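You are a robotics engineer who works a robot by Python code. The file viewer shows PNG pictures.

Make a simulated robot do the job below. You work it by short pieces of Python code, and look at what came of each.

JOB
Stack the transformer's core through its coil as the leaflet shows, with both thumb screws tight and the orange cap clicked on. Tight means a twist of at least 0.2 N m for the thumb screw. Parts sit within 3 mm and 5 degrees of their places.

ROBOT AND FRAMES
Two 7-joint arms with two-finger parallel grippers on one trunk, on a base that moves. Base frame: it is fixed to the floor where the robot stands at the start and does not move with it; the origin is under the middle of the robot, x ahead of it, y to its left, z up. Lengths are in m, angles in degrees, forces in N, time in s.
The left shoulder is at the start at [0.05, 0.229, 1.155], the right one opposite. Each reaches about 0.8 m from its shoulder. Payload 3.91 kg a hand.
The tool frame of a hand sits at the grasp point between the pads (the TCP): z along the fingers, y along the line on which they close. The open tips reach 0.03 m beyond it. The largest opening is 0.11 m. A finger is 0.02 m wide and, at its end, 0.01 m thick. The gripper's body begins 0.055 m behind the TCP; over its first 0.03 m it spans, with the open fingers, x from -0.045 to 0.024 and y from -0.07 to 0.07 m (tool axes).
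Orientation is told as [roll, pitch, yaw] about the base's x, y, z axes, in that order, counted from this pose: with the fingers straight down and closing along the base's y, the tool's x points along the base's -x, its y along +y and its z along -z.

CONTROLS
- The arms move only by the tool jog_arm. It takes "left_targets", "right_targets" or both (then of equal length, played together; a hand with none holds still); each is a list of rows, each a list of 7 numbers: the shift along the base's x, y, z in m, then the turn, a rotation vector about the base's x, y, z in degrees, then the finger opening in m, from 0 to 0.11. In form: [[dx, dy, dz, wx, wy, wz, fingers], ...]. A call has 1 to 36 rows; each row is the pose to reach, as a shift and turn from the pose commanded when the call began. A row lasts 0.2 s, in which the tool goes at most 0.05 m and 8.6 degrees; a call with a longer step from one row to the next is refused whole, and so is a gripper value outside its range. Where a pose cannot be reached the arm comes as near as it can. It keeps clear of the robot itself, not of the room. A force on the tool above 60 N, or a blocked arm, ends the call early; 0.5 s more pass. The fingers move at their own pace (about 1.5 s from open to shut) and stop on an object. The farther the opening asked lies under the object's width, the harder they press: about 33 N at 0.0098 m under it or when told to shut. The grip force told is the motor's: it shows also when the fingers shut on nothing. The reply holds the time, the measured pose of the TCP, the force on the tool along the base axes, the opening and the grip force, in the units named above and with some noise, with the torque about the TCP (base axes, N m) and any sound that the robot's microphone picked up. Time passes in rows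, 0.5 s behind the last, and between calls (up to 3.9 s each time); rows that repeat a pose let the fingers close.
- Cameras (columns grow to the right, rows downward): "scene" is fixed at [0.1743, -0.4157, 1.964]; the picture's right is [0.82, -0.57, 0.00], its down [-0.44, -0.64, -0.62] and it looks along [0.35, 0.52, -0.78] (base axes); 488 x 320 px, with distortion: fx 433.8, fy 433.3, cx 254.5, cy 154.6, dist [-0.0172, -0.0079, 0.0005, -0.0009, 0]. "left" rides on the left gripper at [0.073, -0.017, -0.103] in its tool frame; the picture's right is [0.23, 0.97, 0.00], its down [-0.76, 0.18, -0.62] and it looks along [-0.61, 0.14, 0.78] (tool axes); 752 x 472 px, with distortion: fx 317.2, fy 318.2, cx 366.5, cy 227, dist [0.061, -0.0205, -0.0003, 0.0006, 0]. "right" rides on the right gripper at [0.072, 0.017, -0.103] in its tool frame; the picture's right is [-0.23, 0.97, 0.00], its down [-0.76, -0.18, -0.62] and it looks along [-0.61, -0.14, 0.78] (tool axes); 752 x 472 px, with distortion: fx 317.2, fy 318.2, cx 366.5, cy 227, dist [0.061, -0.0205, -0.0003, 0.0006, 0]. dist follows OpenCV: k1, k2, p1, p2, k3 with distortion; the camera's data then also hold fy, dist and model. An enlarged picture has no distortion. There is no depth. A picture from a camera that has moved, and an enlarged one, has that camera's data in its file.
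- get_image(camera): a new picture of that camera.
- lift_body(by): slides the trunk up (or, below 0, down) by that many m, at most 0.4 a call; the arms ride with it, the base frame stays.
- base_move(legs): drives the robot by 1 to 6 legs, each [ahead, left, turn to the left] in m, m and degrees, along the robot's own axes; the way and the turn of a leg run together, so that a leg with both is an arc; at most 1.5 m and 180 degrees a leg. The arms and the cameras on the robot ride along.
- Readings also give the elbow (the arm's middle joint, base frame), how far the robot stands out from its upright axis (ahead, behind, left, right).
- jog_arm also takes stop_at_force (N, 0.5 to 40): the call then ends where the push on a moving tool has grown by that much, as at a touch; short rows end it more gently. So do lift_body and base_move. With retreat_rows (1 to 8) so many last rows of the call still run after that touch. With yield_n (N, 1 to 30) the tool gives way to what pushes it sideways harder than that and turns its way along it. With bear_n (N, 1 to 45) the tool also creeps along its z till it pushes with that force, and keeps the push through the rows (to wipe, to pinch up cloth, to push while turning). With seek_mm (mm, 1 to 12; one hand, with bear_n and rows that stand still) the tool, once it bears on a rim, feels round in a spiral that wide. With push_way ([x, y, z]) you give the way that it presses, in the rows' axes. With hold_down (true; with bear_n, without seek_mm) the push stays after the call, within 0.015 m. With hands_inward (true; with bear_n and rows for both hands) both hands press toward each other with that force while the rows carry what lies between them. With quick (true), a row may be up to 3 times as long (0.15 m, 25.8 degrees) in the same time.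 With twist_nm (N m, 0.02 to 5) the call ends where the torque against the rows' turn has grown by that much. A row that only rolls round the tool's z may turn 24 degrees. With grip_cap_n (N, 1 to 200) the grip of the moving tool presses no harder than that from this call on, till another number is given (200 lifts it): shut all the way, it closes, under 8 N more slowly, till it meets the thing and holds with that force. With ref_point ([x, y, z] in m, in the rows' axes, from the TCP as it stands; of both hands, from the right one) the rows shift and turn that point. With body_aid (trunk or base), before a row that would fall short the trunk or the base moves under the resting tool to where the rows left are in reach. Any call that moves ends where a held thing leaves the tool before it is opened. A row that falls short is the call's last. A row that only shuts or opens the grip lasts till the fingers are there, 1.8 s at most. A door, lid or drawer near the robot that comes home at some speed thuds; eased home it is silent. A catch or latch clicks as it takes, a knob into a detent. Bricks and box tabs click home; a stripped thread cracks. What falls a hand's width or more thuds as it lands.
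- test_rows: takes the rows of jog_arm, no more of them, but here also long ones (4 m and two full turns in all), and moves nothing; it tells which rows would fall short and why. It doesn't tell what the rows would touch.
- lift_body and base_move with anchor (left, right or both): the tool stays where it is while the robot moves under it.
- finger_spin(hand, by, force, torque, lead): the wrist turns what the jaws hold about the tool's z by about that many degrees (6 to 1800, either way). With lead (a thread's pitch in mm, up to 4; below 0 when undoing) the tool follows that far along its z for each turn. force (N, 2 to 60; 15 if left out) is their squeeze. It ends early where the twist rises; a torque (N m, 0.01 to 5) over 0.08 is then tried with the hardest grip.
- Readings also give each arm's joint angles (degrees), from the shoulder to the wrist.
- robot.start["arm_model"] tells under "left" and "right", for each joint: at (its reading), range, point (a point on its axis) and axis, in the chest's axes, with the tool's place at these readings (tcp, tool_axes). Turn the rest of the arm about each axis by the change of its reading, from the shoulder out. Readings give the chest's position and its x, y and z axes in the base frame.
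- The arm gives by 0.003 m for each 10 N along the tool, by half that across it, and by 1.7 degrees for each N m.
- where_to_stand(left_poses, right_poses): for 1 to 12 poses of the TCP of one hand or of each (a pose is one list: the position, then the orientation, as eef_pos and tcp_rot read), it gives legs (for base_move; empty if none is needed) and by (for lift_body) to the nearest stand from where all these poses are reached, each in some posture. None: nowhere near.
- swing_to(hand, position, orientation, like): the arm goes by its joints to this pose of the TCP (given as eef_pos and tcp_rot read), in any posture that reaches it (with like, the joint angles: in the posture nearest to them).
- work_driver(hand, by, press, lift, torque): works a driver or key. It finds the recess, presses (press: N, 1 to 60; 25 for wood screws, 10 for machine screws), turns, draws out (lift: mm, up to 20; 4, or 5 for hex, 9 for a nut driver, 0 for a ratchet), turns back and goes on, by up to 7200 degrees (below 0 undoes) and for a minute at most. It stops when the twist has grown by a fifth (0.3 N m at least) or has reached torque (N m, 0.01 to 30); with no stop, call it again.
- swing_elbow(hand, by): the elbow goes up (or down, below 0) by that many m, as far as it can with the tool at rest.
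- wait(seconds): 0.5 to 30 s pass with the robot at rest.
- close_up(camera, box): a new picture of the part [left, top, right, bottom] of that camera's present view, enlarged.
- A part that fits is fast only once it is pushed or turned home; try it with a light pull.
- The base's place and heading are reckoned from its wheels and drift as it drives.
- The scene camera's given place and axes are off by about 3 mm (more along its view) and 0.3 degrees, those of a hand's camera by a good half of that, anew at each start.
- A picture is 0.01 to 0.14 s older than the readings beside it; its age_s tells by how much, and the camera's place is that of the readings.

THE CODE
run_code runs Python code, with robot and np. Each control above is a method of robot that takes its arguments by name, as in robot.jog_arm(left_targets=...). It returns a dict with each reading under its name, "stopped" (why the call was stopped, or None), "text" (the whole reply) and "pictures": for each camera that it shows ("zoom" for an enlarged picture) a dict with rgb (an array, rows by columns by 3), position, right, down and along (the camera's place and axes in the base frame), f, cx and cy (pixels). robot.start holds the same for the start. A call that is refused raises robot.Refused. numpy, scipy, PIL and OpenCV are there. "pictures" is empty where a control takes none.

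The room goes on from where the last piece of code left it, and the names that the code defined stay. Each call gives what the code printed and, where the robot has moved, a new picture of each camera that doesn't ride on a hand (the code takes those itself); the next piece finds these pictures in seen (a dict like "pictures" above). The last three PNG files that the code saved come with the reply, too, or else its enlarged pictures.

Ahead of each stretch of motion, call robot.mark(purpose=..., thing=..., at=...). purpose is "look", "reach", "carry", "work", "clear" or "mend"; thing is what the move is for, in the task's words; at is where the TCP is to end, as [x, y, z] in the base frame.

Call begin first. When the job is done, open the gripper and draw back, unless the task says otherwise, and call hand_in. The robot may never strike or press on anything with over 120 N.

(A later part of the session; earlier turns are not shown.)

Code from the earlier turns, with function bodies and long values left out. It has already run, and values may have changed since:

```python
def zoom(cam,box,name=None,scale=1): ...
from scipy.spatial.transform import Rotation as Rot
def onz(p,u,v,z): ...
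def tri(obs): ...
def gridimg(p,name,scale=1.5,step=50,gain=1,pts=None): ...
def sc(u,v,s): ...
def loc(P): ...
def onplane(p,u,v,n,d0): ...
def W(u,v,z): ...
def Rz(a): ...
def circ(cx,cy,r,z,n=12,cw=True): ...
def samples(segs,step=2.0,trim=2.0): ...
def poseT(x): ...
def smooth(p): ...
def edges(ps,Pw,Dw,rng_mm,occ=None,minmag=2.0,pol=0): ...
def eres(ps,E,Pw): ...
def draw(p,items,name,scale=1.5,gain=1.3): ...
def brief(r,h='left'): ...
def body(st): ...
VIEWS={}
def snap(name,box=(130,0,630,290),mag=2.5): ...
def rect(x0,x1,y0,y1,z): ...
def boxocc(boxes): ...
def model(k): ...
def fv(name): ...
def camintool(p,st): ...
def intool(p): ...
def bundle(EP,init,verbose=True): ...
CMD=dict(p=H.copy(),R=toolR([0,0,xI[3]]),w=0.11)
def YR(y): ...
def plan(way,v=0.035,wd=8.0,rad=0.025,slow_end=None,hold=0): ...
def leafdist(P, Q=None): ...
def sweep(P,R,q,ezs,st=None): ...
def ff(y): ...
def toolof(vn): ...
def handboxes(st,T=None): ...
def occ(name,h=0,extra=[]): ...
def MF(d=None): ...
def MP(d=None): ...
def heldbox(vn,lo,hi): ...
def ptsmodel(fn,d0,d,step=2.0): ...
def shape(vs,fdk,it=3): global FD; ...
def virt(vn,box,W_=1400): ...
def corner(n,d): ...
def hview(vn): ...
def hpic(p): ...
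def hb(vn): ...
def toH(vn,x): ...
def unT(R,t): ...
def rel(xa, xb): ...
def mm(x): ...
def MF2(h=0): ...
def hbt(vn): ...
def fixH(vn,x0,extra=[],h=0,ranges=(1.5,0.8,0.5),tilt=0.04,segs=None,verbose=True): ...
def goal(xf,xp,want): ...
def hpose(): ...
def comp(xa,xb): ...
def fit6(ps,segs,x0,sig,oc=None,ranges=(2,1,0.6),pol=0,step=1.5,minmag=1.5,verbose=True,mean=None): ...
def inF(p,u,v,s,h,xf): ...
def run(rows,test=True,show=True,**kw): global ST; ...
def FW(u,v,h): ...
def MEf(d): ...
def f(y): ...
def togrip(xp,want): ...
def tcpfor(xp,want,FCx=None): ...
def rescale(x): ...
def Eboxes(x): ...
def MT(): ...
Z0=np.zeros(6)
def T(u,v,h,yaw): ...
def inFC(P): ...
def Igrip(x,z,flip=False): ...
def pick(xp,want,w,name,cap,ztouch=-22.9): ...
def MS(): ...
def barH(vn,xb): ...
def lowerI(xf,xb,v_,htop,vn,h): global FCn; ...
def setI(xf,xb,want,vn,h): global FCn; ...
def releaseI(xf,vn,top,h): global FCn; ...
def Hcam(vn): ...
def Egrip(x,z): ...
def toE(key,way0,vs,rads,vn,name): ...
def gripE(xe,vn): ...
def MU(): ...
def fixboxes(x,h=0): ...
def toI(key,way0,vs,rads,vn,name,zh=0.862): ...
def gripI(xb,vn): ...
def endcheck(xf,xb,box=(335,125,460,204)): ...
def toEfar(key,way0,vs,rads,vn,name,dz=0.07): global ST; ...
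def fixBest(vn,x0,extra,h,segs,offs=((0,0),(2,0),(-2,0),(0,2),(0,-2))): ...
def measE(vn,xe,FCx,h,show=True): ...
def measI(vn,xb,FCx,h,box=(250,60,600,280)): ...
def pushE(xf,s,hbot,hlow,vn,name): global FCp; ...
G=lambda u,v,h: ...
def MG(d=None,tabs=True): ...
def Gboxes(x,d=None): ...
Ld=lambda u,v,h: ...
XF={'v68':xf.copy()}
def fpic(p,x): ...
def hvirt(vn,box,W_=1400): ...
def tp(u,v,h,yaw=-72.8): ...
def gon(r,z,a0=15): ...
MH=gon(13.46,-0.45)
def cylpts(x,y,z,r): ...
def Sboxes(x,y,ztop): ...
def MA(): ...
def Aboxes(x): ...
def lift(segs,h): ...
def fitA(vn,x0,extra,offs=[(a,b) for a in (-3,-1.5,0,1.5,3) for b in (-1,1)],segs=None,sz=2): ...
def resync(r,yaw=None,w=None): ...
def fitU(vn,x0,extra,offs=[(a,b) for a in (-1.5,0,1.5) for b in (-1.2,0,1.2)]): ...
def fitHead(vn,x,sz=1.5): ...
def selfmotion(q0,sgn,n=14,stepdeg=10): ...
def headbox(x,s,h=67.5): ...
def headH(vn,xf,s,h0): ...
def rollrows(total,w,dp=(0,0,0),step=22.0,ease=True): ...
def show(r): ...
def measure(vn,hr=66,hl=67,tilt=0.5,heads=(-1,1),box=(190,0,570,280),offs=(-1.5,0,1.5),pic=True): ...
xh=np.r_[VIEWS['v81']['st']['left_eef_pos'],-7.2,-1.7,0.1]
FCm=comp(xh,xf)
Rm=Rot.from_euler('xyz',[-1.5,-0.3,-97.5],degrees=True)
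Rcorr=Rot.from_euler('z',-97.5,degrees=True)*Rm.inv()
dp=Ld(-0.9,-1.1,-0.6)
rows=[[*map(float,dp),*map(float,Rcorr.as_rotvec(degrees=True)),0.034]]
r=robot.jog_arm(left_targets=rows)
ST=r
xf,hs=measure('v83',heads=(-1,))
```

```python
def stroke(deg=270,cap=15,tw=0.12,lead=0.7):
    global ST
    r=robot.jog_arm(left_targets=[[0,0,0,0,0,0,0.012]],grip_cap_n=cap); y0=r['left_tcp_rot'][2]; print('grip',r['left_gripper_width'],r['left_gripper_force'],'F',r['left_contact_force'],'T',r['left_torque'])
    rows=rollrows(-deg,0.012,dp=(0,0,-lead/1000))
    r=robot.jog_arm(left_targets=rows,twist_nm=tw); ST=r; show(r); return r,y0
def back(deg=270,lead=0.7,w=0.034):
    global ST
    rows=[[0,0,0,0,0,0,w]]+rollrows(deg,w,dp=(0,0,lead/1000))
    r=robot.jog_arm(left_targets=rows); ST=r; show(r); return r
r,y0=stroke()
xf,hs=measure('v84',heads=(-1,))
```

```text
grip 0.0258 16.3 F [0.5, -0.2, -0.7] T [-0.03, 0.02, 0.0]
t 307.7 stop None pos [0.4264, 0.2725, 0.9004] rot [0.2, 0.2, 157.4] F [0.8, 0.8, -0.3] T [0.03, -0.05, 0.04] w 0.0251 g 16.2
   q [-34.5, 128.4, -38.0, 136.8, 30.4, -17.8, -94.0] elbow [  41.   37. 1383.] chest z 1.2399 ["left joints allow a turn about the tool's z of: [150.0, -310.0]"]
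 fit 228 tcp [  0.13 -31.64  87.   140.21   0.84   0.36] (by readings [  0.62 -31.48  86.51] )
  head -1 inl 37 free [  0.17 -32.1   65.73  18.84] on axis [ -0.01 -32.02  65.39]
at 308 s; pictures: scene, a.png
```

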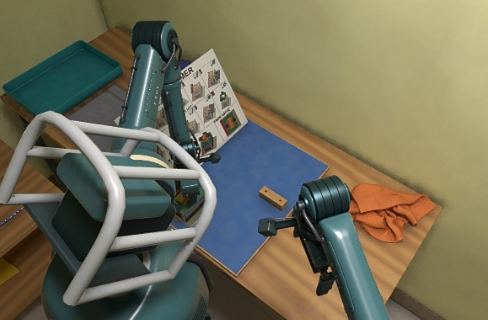

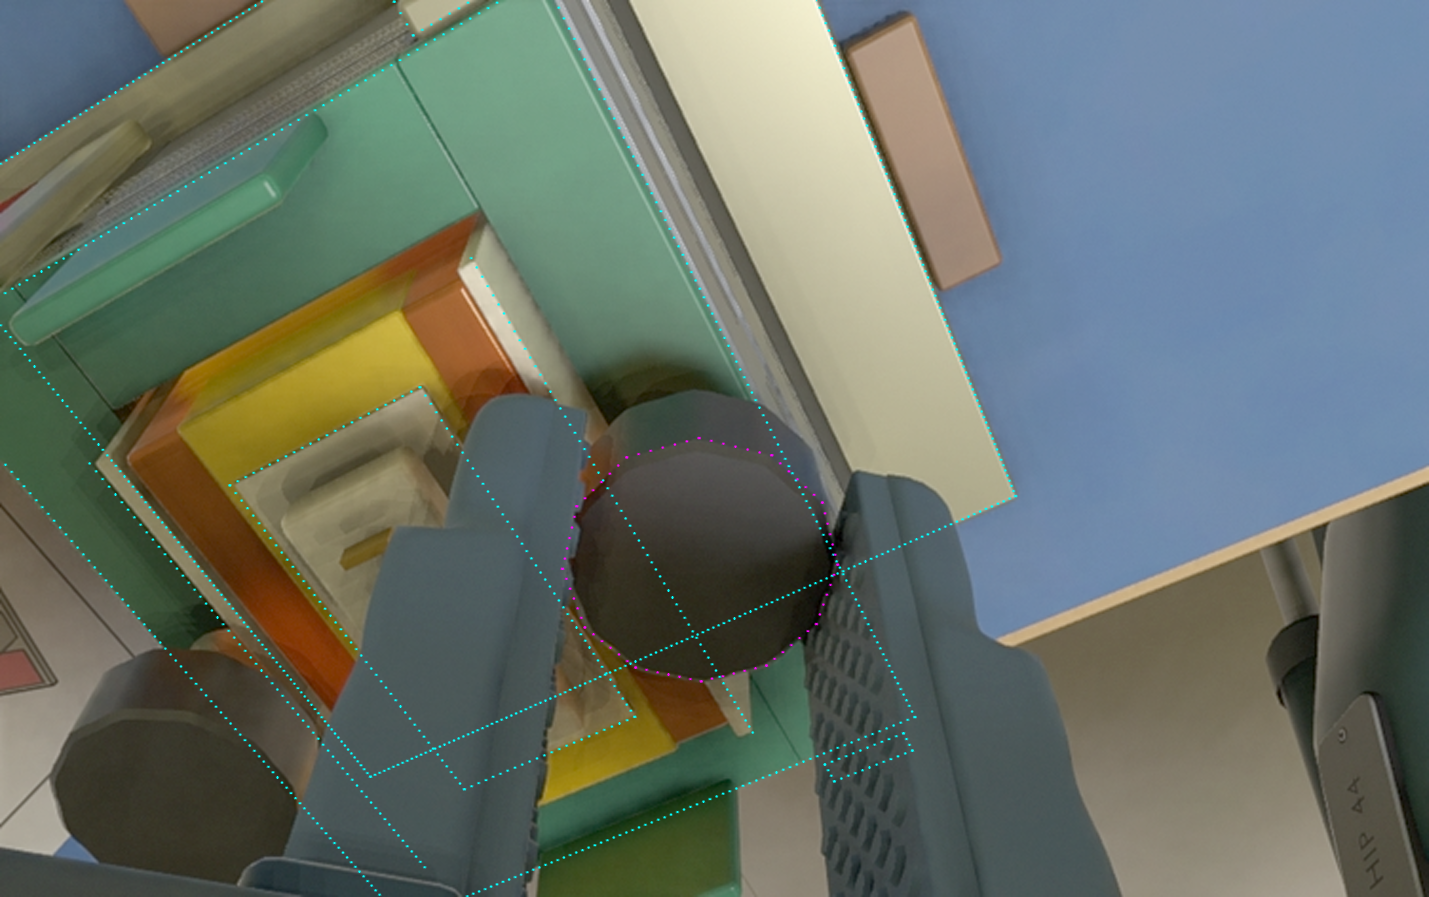

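```python
def back(deg=270,up=0.5,w=0.034):
    global ST
    rows=[[0,0,0,0,0,0,w]]+rollrows(deg,w)
    for q in rows[1:]: q[2]=up/1000
    r=robot.jog_arm(left_targets=rows); ST=r; show(r); return r
back(up=1.4)
r,y0=stroke(lead=0.5)
xf,hs=measure('v85',heads=(-1,),hr=65,pic=False)
if not r['stopped']:
    back(up=0.5)
    r,y0=stroke(lead=0.5)
    xf,hs=measure('v86',heads=(-1,),hr=64)
```

```text
t 311.7 stop None pos [0.4261, 0.2724, 0.9028] rot [0.1, 0.1, 67.8] F [0.5, 0.5, 0.1] T [0.0, -0.01, 0.01] w 0.034 g 0.0
   q [22.3, 108.8, -74.7, 137.0, 60.6, -43.5, 129.9] elbow [ -45.  158. 1318.] chest z 1.239 ["left joints allow a turn about the tool's z of: [360.0, -40.0]"]
grip 0.0259 12.3 F [1.1, 0.7, -0.2] T [0.03, 0.02, -0.03]
t 315.9 stop None pos [0.4273, 0.2721, 0.9017] rot [-0.1, 0.3, 157.3] F [0.6, 4.1, 1.8] T [-0.01, -0.05, 0.05] w 0.0259 g 13.1
   q [-33.2, 127.9, -38.5, 137.3, 32.0, -18.8, -96.0] elbow [  37.   40. 1383.] chest z 1.2392 ["left joints allow a turn about the tool's z of: [150.0, -310.0]"]
 fit 236 tcp [  0.23 -31.93  87.47 140.06   0.52   0.54] (by readings [  1.36 -32.13  87.81] )
  head -1 inl 42 free [  0.05 -32.06  64.78  18.71] on axis [ -0.01 -32.03  64.66]
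t 319.6 stop None pos [0.4267, 0.2731, 0.9026] rot [0.3, 0.2, 67.7] F [0.1, -0.7, -0.2] T [0.0, -0.02, -0.02] w 0.0337 g 0.0
   q [22.9, 108.9, -75.0, 136.9, 61.1, -43.6, 129.3] elbow [ -45.  161. 1318.] chest z 1.2395 ["left joints allow a turn about the tool's z of: [360.0, -40.0]"]
grip 0.0253 15.7 F [-0.2, 0.3, -0.2] T [0.0, 0.03, -0.01]
t 323.7 stop stopped in row 13 (left hand): the torque grew by the amount asked; the commanded pose is now the measured one pos [0.4264, 0.2721, 0.9021] rot [-0.2, 0.4, -169.3] F [0.0, -0.4, -1.1] T [-0.02, -0.06, -0.06] w 0.0255 g 16.3
   q [-23.9, 120.7, -42.4, 136.9, 46.2, -25.0, -81.4] elbow [  21.   80. 1372.] chest z 1.241 ["left joints allow a turn about the tool's z of: [190.0, -280.0]"]
 fit 275 tcp [ -0.27 -31.93  88.2  173.32   0.32   0.66] (by readings [  0.5  -31.86  88.21] )
  head -1 inl 44 free [  0.24 -32.12  65.27  -3.85] on axis [  0.02 -32.15  64.88]
at 324 s; pictures: scene, a.png
```

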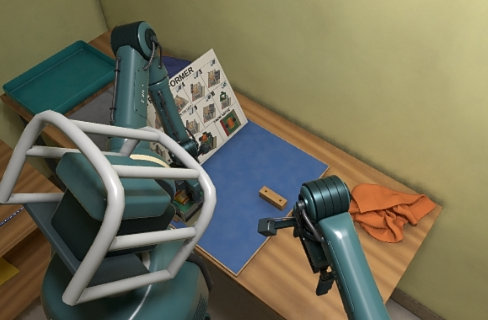

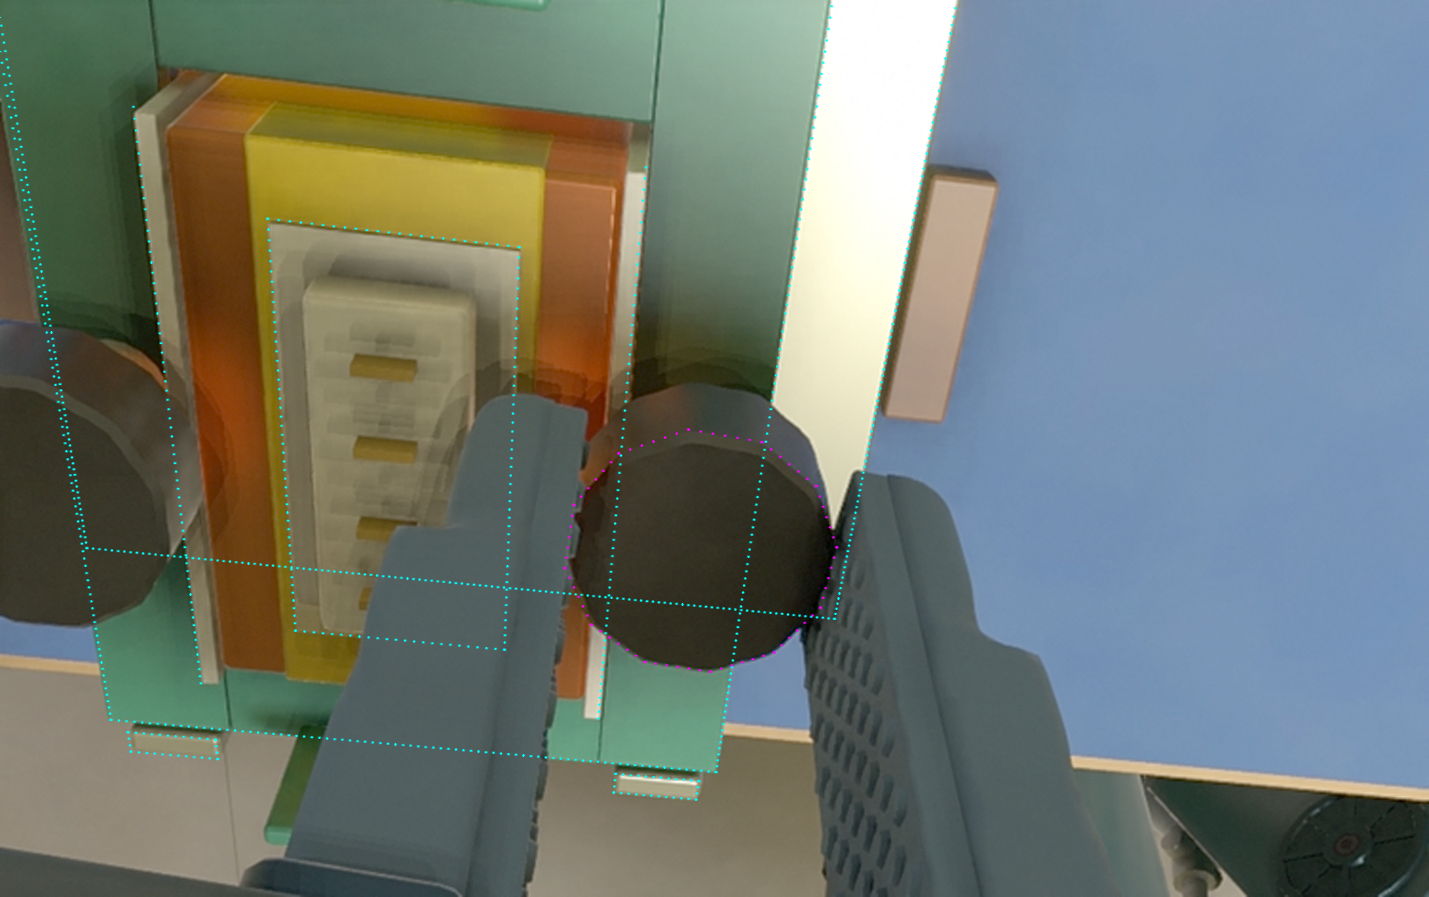

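```python
robot.mark(purpose='work',thing='tighten the right thumb screw',at=list(ST['left_eef_pos']))
r=robot.jog_arm(left_targets=[[0,0,0,0,0,0,0.008]]*2,grip_cap_n=28); ST=r; show(r)
rows=[[0,0,0,0,0,-1.5*(i+1),0.008] for i in range(30)]
r=robot.jog_arm(left_targets=rows,twist_nm=0.3); ST=r; show(r)
```

```text
t 324.5 stop None pos [0.4264, 0.2721, 0.9021] rot [-0.1, 0.3, -169.1] F [-0.6, 0.0, 0.9] T [0.0, -0.01, -0.05] w 0.0254 g 25.9
   q [-23.7, 120.6, -42.5, 136.9, 46.3, -25.0, -81.1] elbow [  20.   81. 1371.] chest z 1.241 ["left joints allow a turn about the tool's z of: [190.0, -280.0]"]
t 334.0 stop stopped in row 26 (left hand): the torque grew by the amount asked; the commanded pose is now the measured one pos [0.4263, 0.2722, 0.9021] rot [0.0, 0.4, 155.6] F [-0.1, 1.0, 0.0] T [-0.04, -0.01, -0.16] w 0.0246 g 24.1
   q [-33.1, 126.8, -38.4, 136.9, 33.3, -19.3, -99.5] elbow [  38.   45. 1380.] chest z 1.241 ["left joints allow a turn about the tool's z of: [150.0, -320.0]"]
at 334 s; pictures: scene
```

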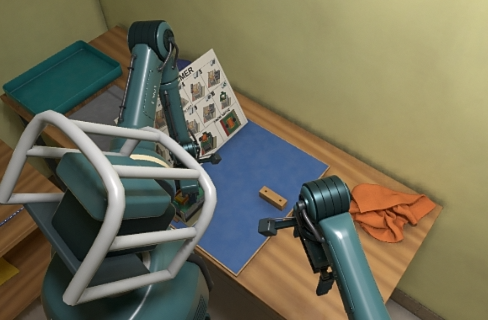

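```python
rows=[[0,0,0,0,0,-1.0*(i+1),0.008] for i in range(4)]
r=robot.jog_arm(left_targets=rows); ST=r; show(r)
print([robot.get_image(camera='left').get('left_torque') for _ in range(3)])
```

```text
t 335.0 stop None pos [0.4263, 0.2722, 0.902] rot [0.0, 0.5, 152.8] F [-0.2, 0.4, -0.3] T [-0.03, 0.03, 0.37] w 0.0246 g 24.4
   q [-33.7, 127.3, -38.2, 136.9, 32.0, -18.9, -100.7] elbow [  39.   42. 1379.] chest z 1.241 ["left joints allow a turn about the tool's z of: [150.0, -320.0]"]
[None, None, None]
at 335 s; pictures: scene
```

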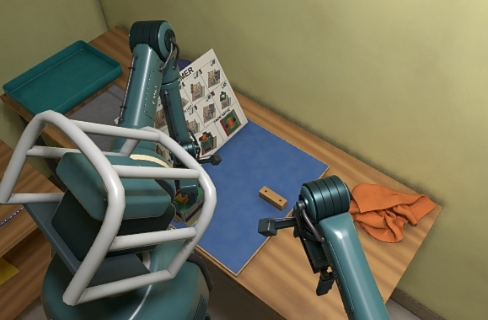

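```python
robot.mark(purpose='clear',thing='let go of the right thumb screw',at=list(np.array(ST['left_eef_pos'])+[0,0,0.015]))
r=robot.jog_arm(left_targets=[[0,0,0,0,0,0,0.034]]); ST=r; show(r)
resync(r,r['left_tcp_rot'][2]-0.2,0.034)
pa=CMD['p'].copy(); Ra=CMD['R']
rows=plan([(pa+Ld(0,0,17),Ra,0.036),(pa+Ld(0,64,17),Ra,0.036),(pa+Ld(0,64,1.2),Ra,0.036)],v=[0.005,0.009,0.005],rad=0.004)
n=len(rows); tot=77.2+360-r['left_tcp_rot'][2]-0.0-(360 if r['left_tcp_rot'][2]<77 else 0); print(n,tot)
wts=np.ones(n); wts[0]=0; wts[1]=0.5; wts[-1]=0; wts[-2]=0.5; s=np.cumsum(wts)/wts.sum(); print(np.round(np.diff(s)*tot,1))
for q,si in zip(rows,s): q[3:6]=[0,0,float(tot*si)]
print(robot.test_rows(left_targets=rows)['text'])
robot.mark(purpose='reach',thing='left thumb screw',at=list(pa+Ld(0,64,1.2)))
try:
    r=robot.jog_arm(left_targets=rows); ST=r; show(r)
    xf,hs=measure('v87',heads=(1,),hr=64)
    print('head in hand',mm(hs[1]))
except robot.Refused as e: print('REFUSED',e)
```

```text
t 335.6 stop None pos [0.4264, 0.2721, 0.9021] rot [0.0, 0.4, 152.1] F [0.2, 0.1, -1.0] T [-0.03, 0.0, 0.02] w 0.0338 g 0.1
   q [-33.8, 127.4, -38.1, 136.8, 31.7, -18.8, -101.1] elbow [  42.   39. 1383.] chest z 1.241 ["left joints allow a turn about the tool's z of: [150.0, -320.0]"]
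15 285.1
[11.9 23.8 23.8 23.8 23.8 23.8 23.8 23.8 23.8 23.8 23.8 23.8 11.9  0. ]
every row is in reach
REFUSED row 2 steps farther than a row can; nothing moved
at 336 s; pictures: scene
```

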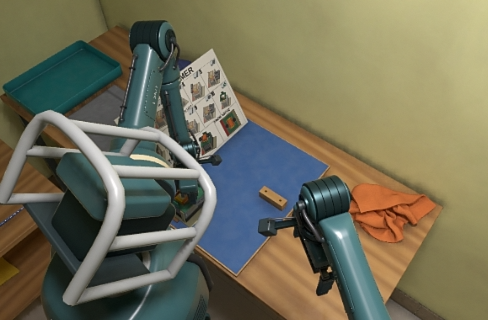

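```python
rows=plan([(pa+Ld(0,0,17),Ra,0.036),(pa+Ld(0,64,17),Ra,0.036),(pa+Ld(0,64,2),Ra,0.035)],v=[0.005,0.009,0.005],rad=0.004)
for i,q in enumerate(rows): q[3:6]=[0,0,8.4*max(0,i-0.5)]
a=rows[-1][5]; m=int(np.ceil((tot-a)/22+0.5)); wts=np.ones(m); wts[-1]=0.5
rows+=[[*rows[-1][:5],float(a+(tot-a)*si),0.035] for si in np.cumsum(wts)/wts.sum()]
print(len(rows),robot.test_rows(left_targets=rows)['text'])
r=robot.jog_arm(left_targets=rows); ST=r; show(r)
xf,hs=measure('v87',heads=(1,),hr=64)
print('head in hand',mm(hs[1]))
```

```text
24 every row is in reach
t 340.9 stop None pos [0.4063, 0.3341, 0.905] rot [0.1, 0.3, 77.1] F [-0.4, 0.1, -0.4] T [0.02, 0.01, -0.02] w 0.0357 g 0.0
   q [38.2, 116.7, -94.7, 131.9, 67.3, -37.2, 120.6] elbow [ -93.  178. 1336.] chest z 1.2432 ["left joints allow a turn about the tool's z of: [360.0, -60.0]"]
 fit 157 tcp [-0.46 32.21 89.87 59.8  -0.    0.79] (by readings [-0.35 33.31 91.11] )
  head 1 inl 55 free [-0.23 31.57 68.48  0.15] on axis [-0.09 32.03 67.61]
head in hand [ -0.14  -0.52 -21.4  -59.65   0.68  -0.39]
at 341 s; pictures: scene, a.png
```

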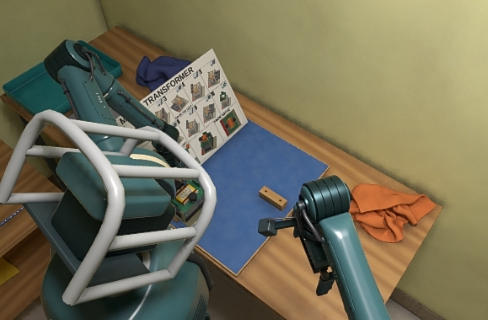

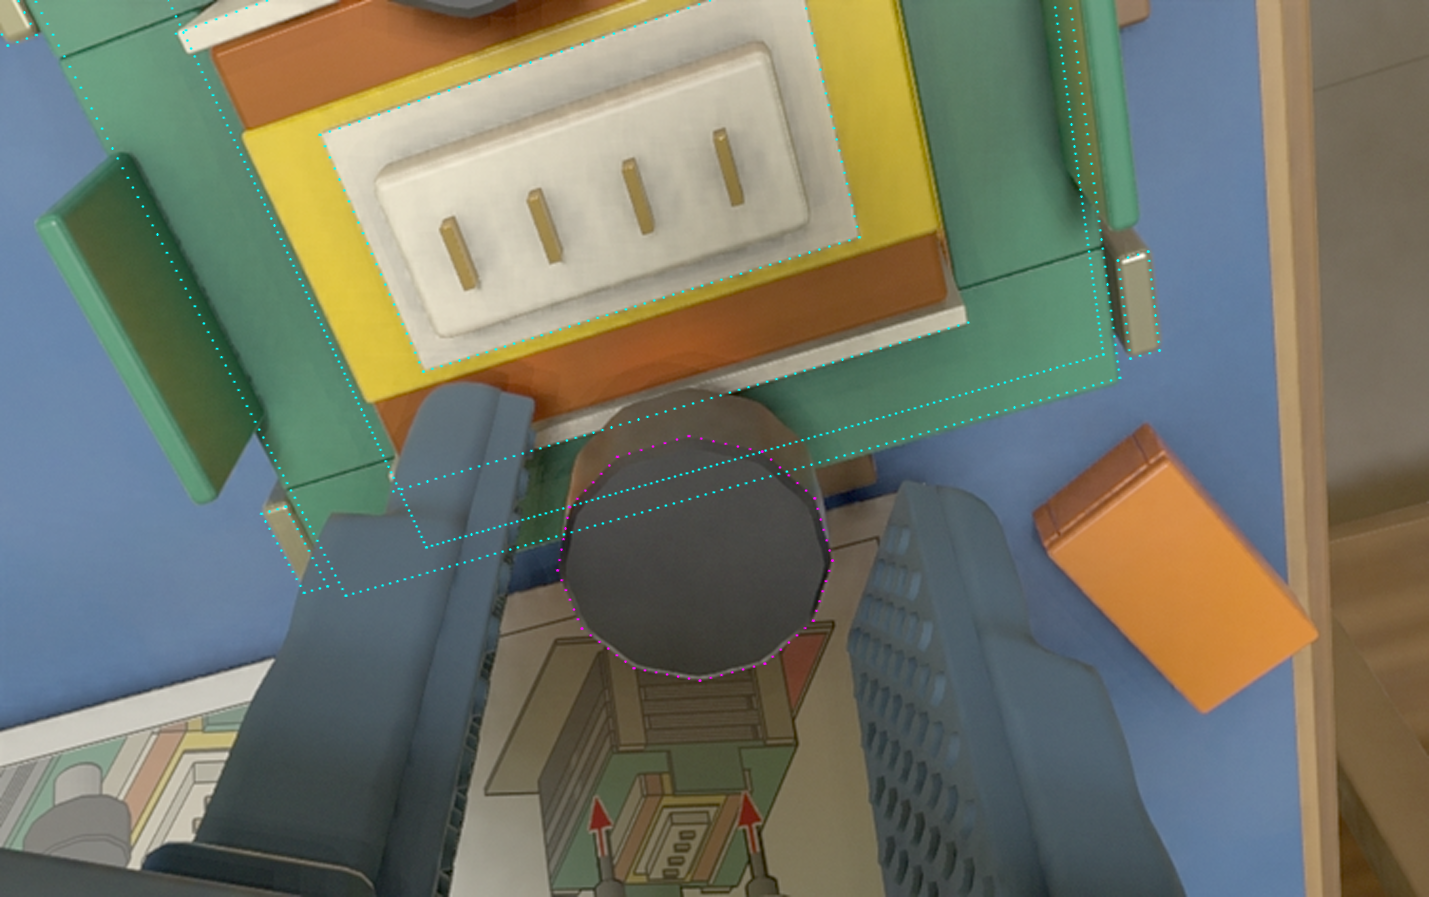

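```python
XF['v87']=xf.copy(); CAPV=hpic(zoom('left',[415,125,505,225]))
def stroke(deg=300,cap=15,tw=0.12,lead=0.7,dp=(0,0,0)):
    global ST
    r=robot.jog_arm(left_targets=[[*map(float,dp),0,0,0,0.012]],grip_cap_n=cap); y0=r['left_tcp_rot'][2]; print('grip',r['left_gripper_width'],r['left_gripper_force'],'F',r['left_contact_force'],'T',r['left_torque'])
    r=robot.jog_arm(left_targets=rollrows(-deg,0.012,dp=(0,0,-lead/1000),step=23),twist_nm=tw); ST=r; show(r); return r,y0
def back(deg=300,up=0.5,w=0.034):
    global ST
    rows=[[0,0,0,0,0,0,w]]+rollrows(deg,w,step=23)
    for q in rows[1:]: q[2]=up/1000
    r=robot.jog_arm(left_targets=rows); ST=r; show(r); return r
robot.mark(purpose='work',thing='screw the left thumb screw down tight',at=list(np.array(ST['left_eef_pos'])-[0,0,0.002]))
r,y0=stroke(dp=Ld(0.6,-0.35,0),lead=0.7)
xf,hs=measure('v88',heads=(1,),hr=64,hl=66,pic=False)
if not r['stopped']:
    back(up=0.0)
    r,y0=stroke(lead=0.6)
    xf,hs=measure('v89',heads=(1,),hr=64,hl=65.5)
```

```text
grip 0.0253 12.6 F [-2.6, -1.9, -0.1] T [0.02, -0.02, 0.0]
t 345.3 stop None pos [0.4067, 0.3339, 0.9027] rot [-0.1, 0.6, 137.0] F [0.2, 1.1, -0.1] T [0.03, -0.01, 0.06] w 0.0253 g 13.3
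   q [-26.0, 126.9, -55.5, 132.1, 12.4, -9.7, -107.2] elbow [  24.   59. 1392.] chest z 1.2421 ["left joints allow a turn about the tool's z of: [160.0, -360.0]"]
 fit 192 tcp [  0.    31.88  88.52 120.     0.14   0.67] (by readings [-0.03 33.   88.81] )
  head 1 inl 38 free [ 0.16 31.68 67.   -1.76] on axis [-0.07 31.93 66.39]
t 349.1 stop None pos [0.4071, 0.334, 0.9029] rot [-0.1, 0.4, 77.4] F [0.1, 0.0, -0.6] T [0.02, 0.03, 0.0] w 0.0338 g 0.0
   q [38.2, 116.8, -94.4, 131.9, 67.9, -37.2, 120.3] elbow [ -96.  178. 1334.] chest z 1.2409 ["left joints allow a turn about the tool's z of: [360.0, -60.0]"]
grip 0.0256 12.7 F [-0.4, 0.9, -0.6] T [0.05, 0.0, -0.01]
t 353.6 stop None pos [0.4065, 0.3342, 0.9022] rot [0.0, 0.2, 136.8] F [-2.6, 2.5, 0.6] T [0.01, -0.01, 0.04] w 0.0256 g 13.0
   q [-26.3, 126.6, -54.9, 131.8, 16.3, -9.8, -111.0] elbow [  19.   60. 1391.] chest z 1.2429 ["left joints allow a turn about the tool's z of: [160.0, -360.0]"]
 fit 201 tcp [ -0.45  32.32  87.75 119.74   0.2    0.5 ] (by readings [-0.13 33.35 88.31] )
  head 1 inl 40 free [-0.29 31.91 65.43 -0.91] on axis [-0.2  31.81 65.67]
at 354 s; pictures: scene, a.png
```

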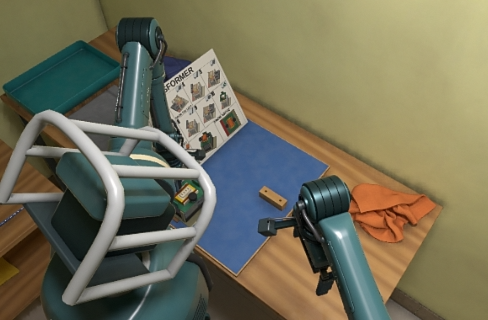

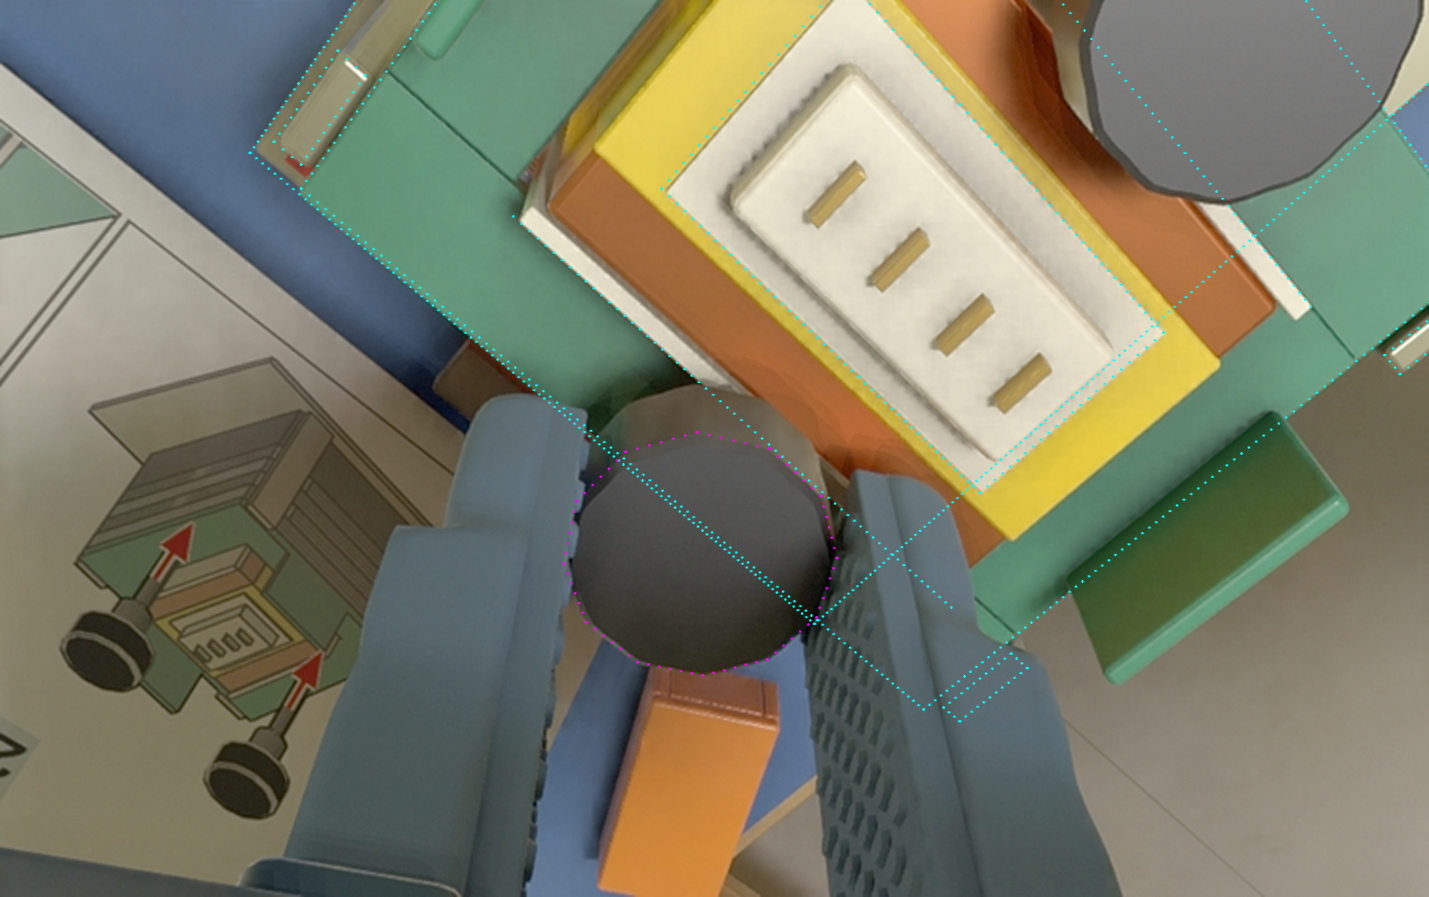

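```python
XF['v89']=xf.copy(); CAPV2=hpic(zoom('left',[330,180,410,265]))
for k in range(2):
    back(up=0.6)
    r,y0=stroke(lead=0.6)
    xf,hs=measure('v9%d'%k,heads=(1,),hr=64,hl=64.8-0.8*k,pic=bool(r['stopped']) or k==1)
    if r['stopped']: break
```

```text
t 357.4 stop None pos [0.4071, 0.3341, 0.9028] rot [0.1, 0.3, 77.1] F [-0.1, 0.3, 0.9] T [0.02, 0.0, 0.0] w 0.0332 g 0.1
   q [38.9, 116.8, -94.8, 131.9, 67.9, -37.9, 120.0] elbow [ -93.  177. 1337.] chest z 1.2413 ["left joints allow a turn about the tool's z of: [360.0, -60.0]"]
grip 0.0254 15.6 F [-0.6, -0.6, -0.1] T [0.04, 0.01, 0.01]
t 361.9 stop None pos [0.4079, 0.3341, 0.9035] rot [0.1, 0.3, 136.9] F [-0.7, 0.9, -0.4] T [-0.01, 0.04, 0.03] w 0.0254 g 16.0
   q [-25.1, 126.4, -55.7, 131.9, 19.2, -9.6, -114.5] elbow [  18.   62. 1392.] chest z 1.2418 ["left joints allow a turn about the tool's z of: [160.0, -360.0]"]
 fit 196 tcp [ -0.03  32.26  87.78 119.89   0.45   0.48] (by readings [ 1.17 32.84 89.61] )
  head 1 inl 42 free [-0.06 31.88 64.75 -1.05] on axis [-0.09 31.91 64.67]
t 365.9 stop None pos [0.4083, 0.3345, 0.902] rot [0.1, 0.3, 77.4] F [-0.2, -0.1, -0.5] T [0.02, 0.01, -0.03] w 0.0345 g 0.0
   q [40.0, 116.3, -95.9, 131.6, 67.4, -38.3, 120.4] elbow [ -93.  183. 1338.] chest z 1.2427 ["left joints allow a turn about the tool's z of: [360.0, -60.0]"]
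grip 0.0255 16.5 F [-0.1, 0.4, -0.4] T [0.01, 0.0, 0.04]
t 369.6 stop stopped in row 11 (left hand): the torque grew by the amount asked; the commanded pose is now the measured one pos [0.4083, 0.3347, 0.9015] rot [-0.2, 0.2, -119.8] F [1.4, 1.4, -0.6] T [0.02, 0.01, -0.12] w 0.0253 g 15.1
   q [-0.4, 119.2, -69.0, 132.0, 58.7, -21.1, -58.1] elbow [ -29.  119. 1376.] chest z 1.241 ["left joints allow a turn about the tool's z of: [260.0, -250.0]"]
 fit 182 tcp [   0.19   33.01   88.39 -137.03    0.47    0.19] (by readings [ 1.73 33.29 87.61] )
  head 1 inl 41 free [-0.04 32.42 64.62 20.32] on axis [-0.22 32.14 64.03]
at 370 s; pictures: scene, a.png
```

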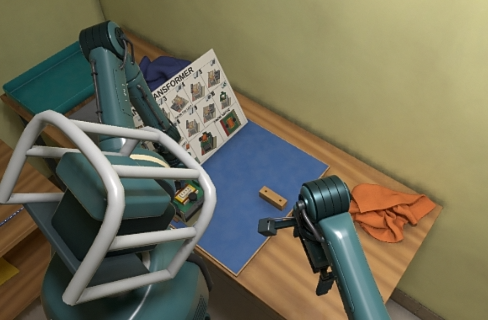

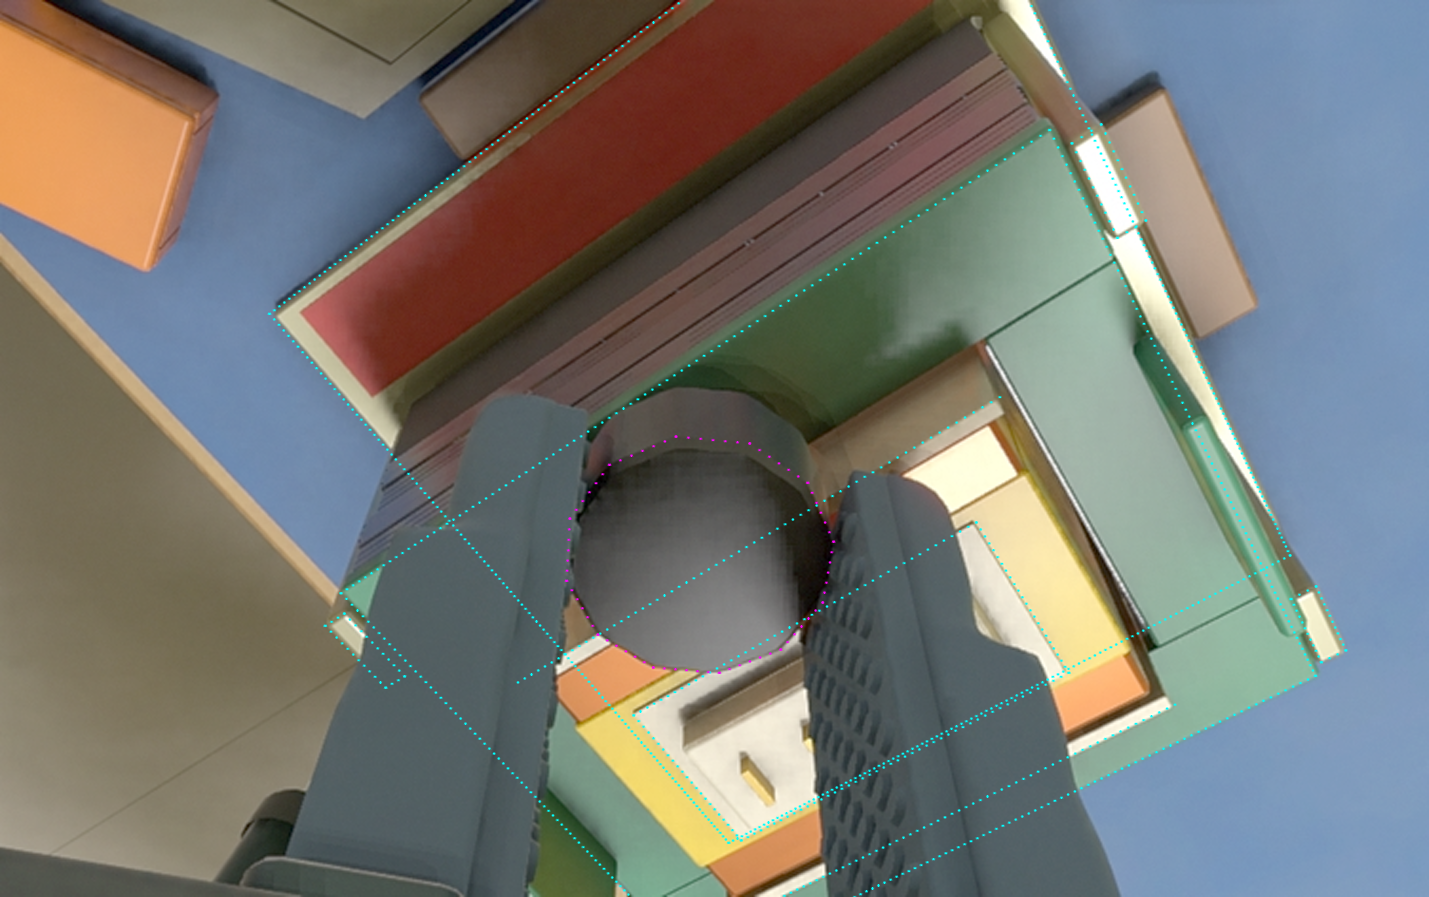

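```python
XF['v91']=xf.copy(); CAPV3=hpic(zoom('left',[190,15,300,125]))
robot.mark(purpose='work',thing='tighten the left thumb screw',at=list(ST['left_eef_pos']))
r=robot.jog_arm(left_targets=[[0,0,0,0,0,0,0.008]]*2+[[0,0,0,0,0,-3.0*(i+1),0.008] for i in range(10)],grip_cap_n=28,twist_nm=0.55); ST=r; show(r)
```

```text
t 372.3 stop None pos [0.4072, 0.3336, 0.9039] rot [0.0, 0.2, -149.3] F [0.0, -0.9, 0.1] T [0.04, 0.02, 0.29] w 0.025 g 24.9
   q [-9.9, 121.3, -63.3, 132.1, 51.2, -16.7, -77.3] elbow [ -12.  105. 1384.] chest z 1.241 ["left joints allow a turn about the tool's z of: [230.0, -280.0]"]
at 372 s; pictures: scene, 967_zoom.png
```

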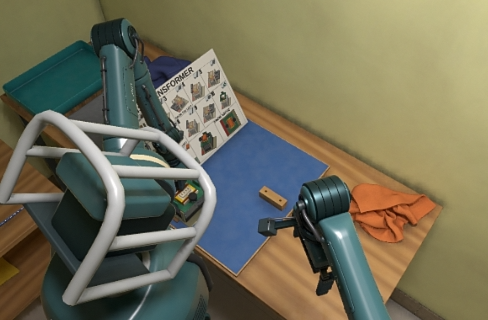

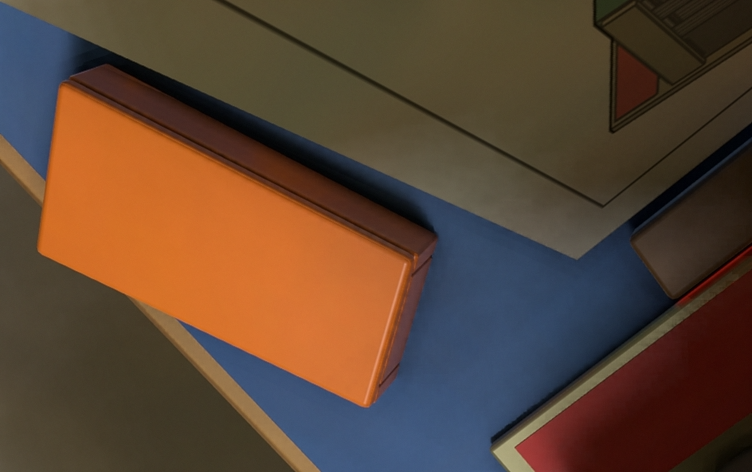

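```python
r=robot.jog_arm(left_targets=[[0,0,0,0,0,-2.0*(i+1),0.008] for i in range(4)],twist_nm=0.2); ST=r; show(r)
Ca=fpic(CAPV,XF['v87']); Cb=fpic(CAPV2,XF['v89']); Cc=fpic(CAPV3,XF['v91'])
gridimg(Ca,'a.png',1.5,gain=1.5); gridimg(Cb,'b.png',1.5,gain=1.5); gridimg(Cc,'c.png',1.5,gain=1.5)
print([np.round(c['position']*1000,1) for c in (Ca,Cb,Cc)])
```

```text
t 373.4 stop None pos [0.4073, 0.3337, 0.9039] rot [0.0, 0.2, -157.1] F [-0.1, 0.1, -0.1] T [0.01, -0.02, 0.35] w 0.025 g 25.1
   q [-12.4, 122.0, -61.9, 132.0, 48.5, -15.4, -81.7] elbow [  -5.   97. 1387.] chest z 1.241 ["left joints allow a turn about the tool's z of: [220.0, -290.0]"]
[array([-20.6, -34.5, 193.6]), array([ 47.8, -18.8, 191.1]), array([ 39. ,  92.4, 191.2])]
at 373 s; pictures: scene, a.png, b.png, c.png
```

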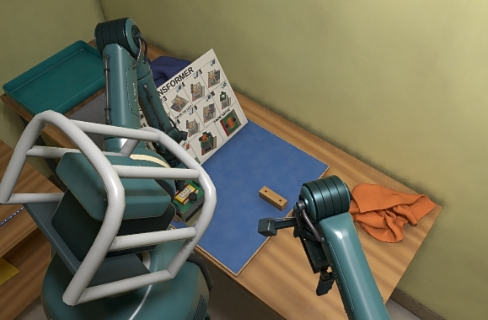

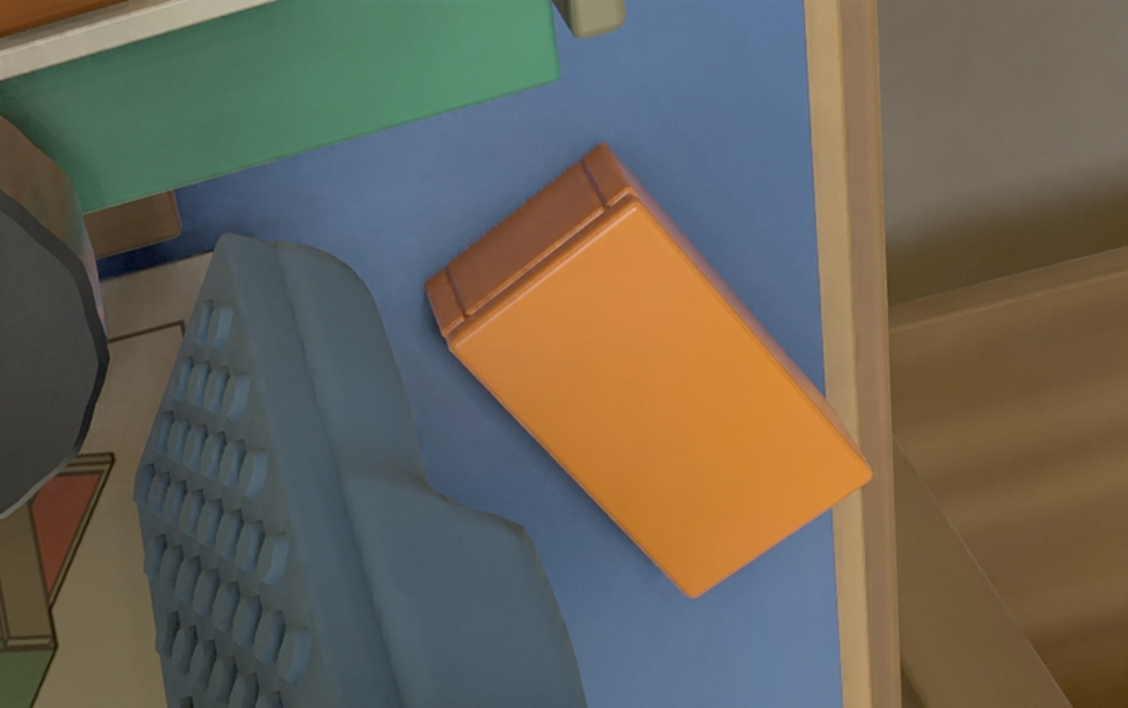

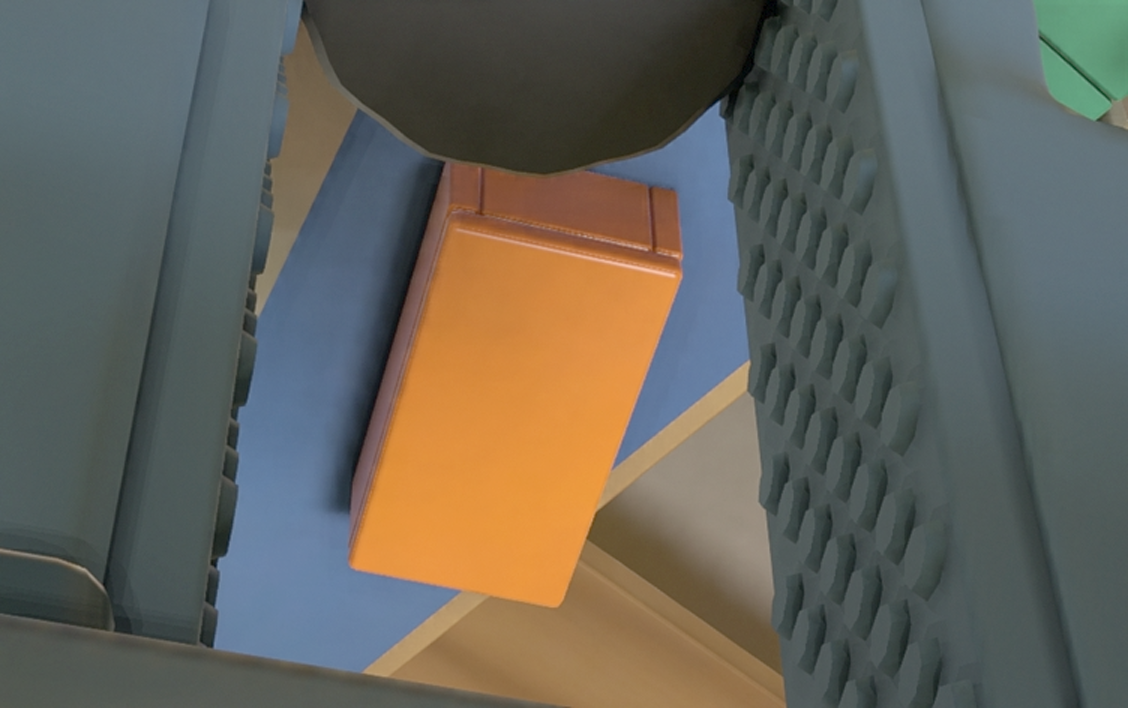

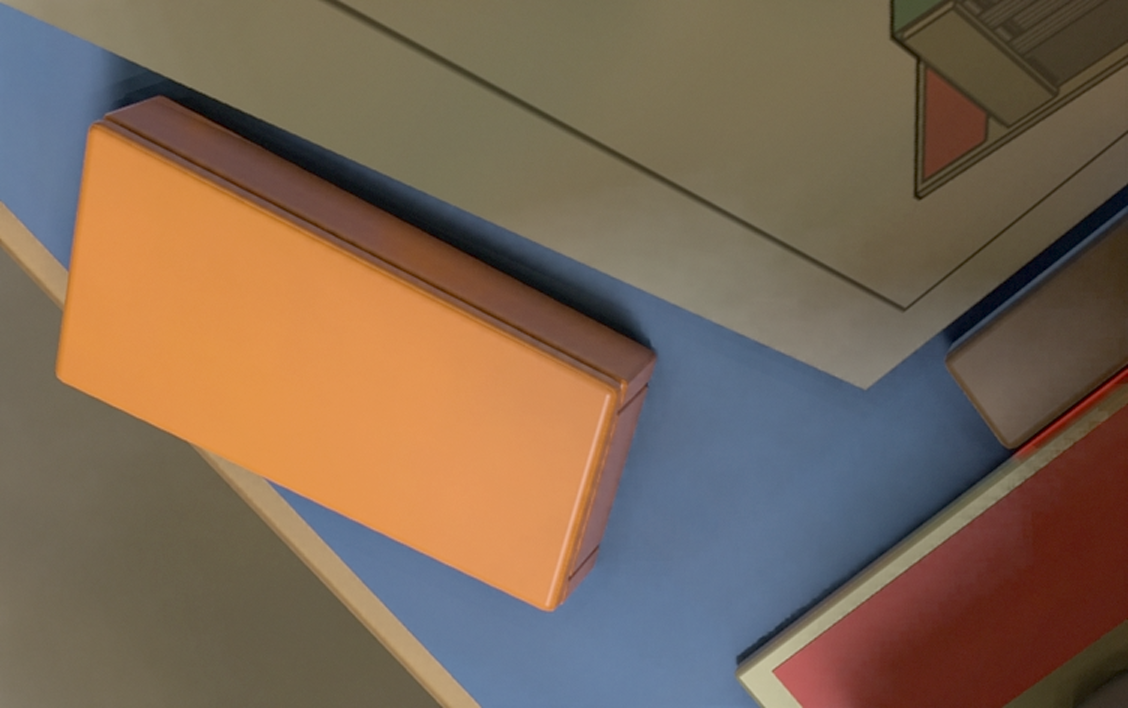

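```python
S15=lambda v: sc(*v,1.5)
obs={'A':[(Ca,448,345),(Cb,453,216),(Cc,618,390)],'B':[(Ca,637,200),(Cb,684,268),(Cc,553,613)],'C':[(Ca,874,477),(Cb,557,609),(Cc,54,377)],'D':[(Ca,693,600),(Cb,348,565),(Cc,90,124)],
'Ab':[(Ca,424,286),(Cc,657,352)],'Bb':[(Ca,604,143),(Cb,679,190)],'Db':[(Cb,351,490),(Cc,163,96)]}
Q={}
for k,o in obs.items():
    P,e=tri([(p,*S15((a,b))) for p,a,b in o]); Q[k]=P*1000; print(k,np.round(P*1000,1),np.round(e*1000,2))
c=np.mean([Q[k] for k in 'ABCD'],0); ax=(Q['C']+Q['D']-Q['A']-Q['B'])/2; print('centre',np.round(c,1),'len',np.linalg.norm(ax),'ang',np.degrees(np.arctan2(ax[1],ax[0])),'wid',np.linalg.norm(Q['A']+Q['D']-Q['B']-Q['C'])/2)
print('leaflet corner',np.round(onz(Cc,*S15((868,389)),-0.0235)*1000,1))
# leaflet's near edge on its plane
n=np.array([0,1,-0.577]); 
for v in [(868,389),(400,180),(0,3)]: print(np.round(onplane(Cc,*S15(v),n,0.0863)*1000,1))
```

```text
A [-41.8  87.7 -12.3] [0.37 0.45 0.12]
B [-61.6  77.1 -12. ] [0.39 0.35 0.18]
C [-82.5 116.6 -11.9] [0.14 0.18 0.07]
D [-62.8 127.1 -12.1] [0.29 0.35 0.08]
Ab [-41.5  87.9 -25.2] [0.23 0.23]
Bb [-61.6  76.8 -24.7] [0.33 0.33]
Db [-62.2 127.  -24.3] [0.38 0.38]
centre [-62.2 102.1 -12.1] len 44.64609202715826 ang 117.96912204749205 wid 22.37637991790182
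leaflet corner [-26.4  74.4 -23.5]
[-25.4  74.6 -20.2]
[-25.7 106.   34.1]
[-25.9 120.9  59.9]
at 373 s; pictures: none, as the robot has not moved
```

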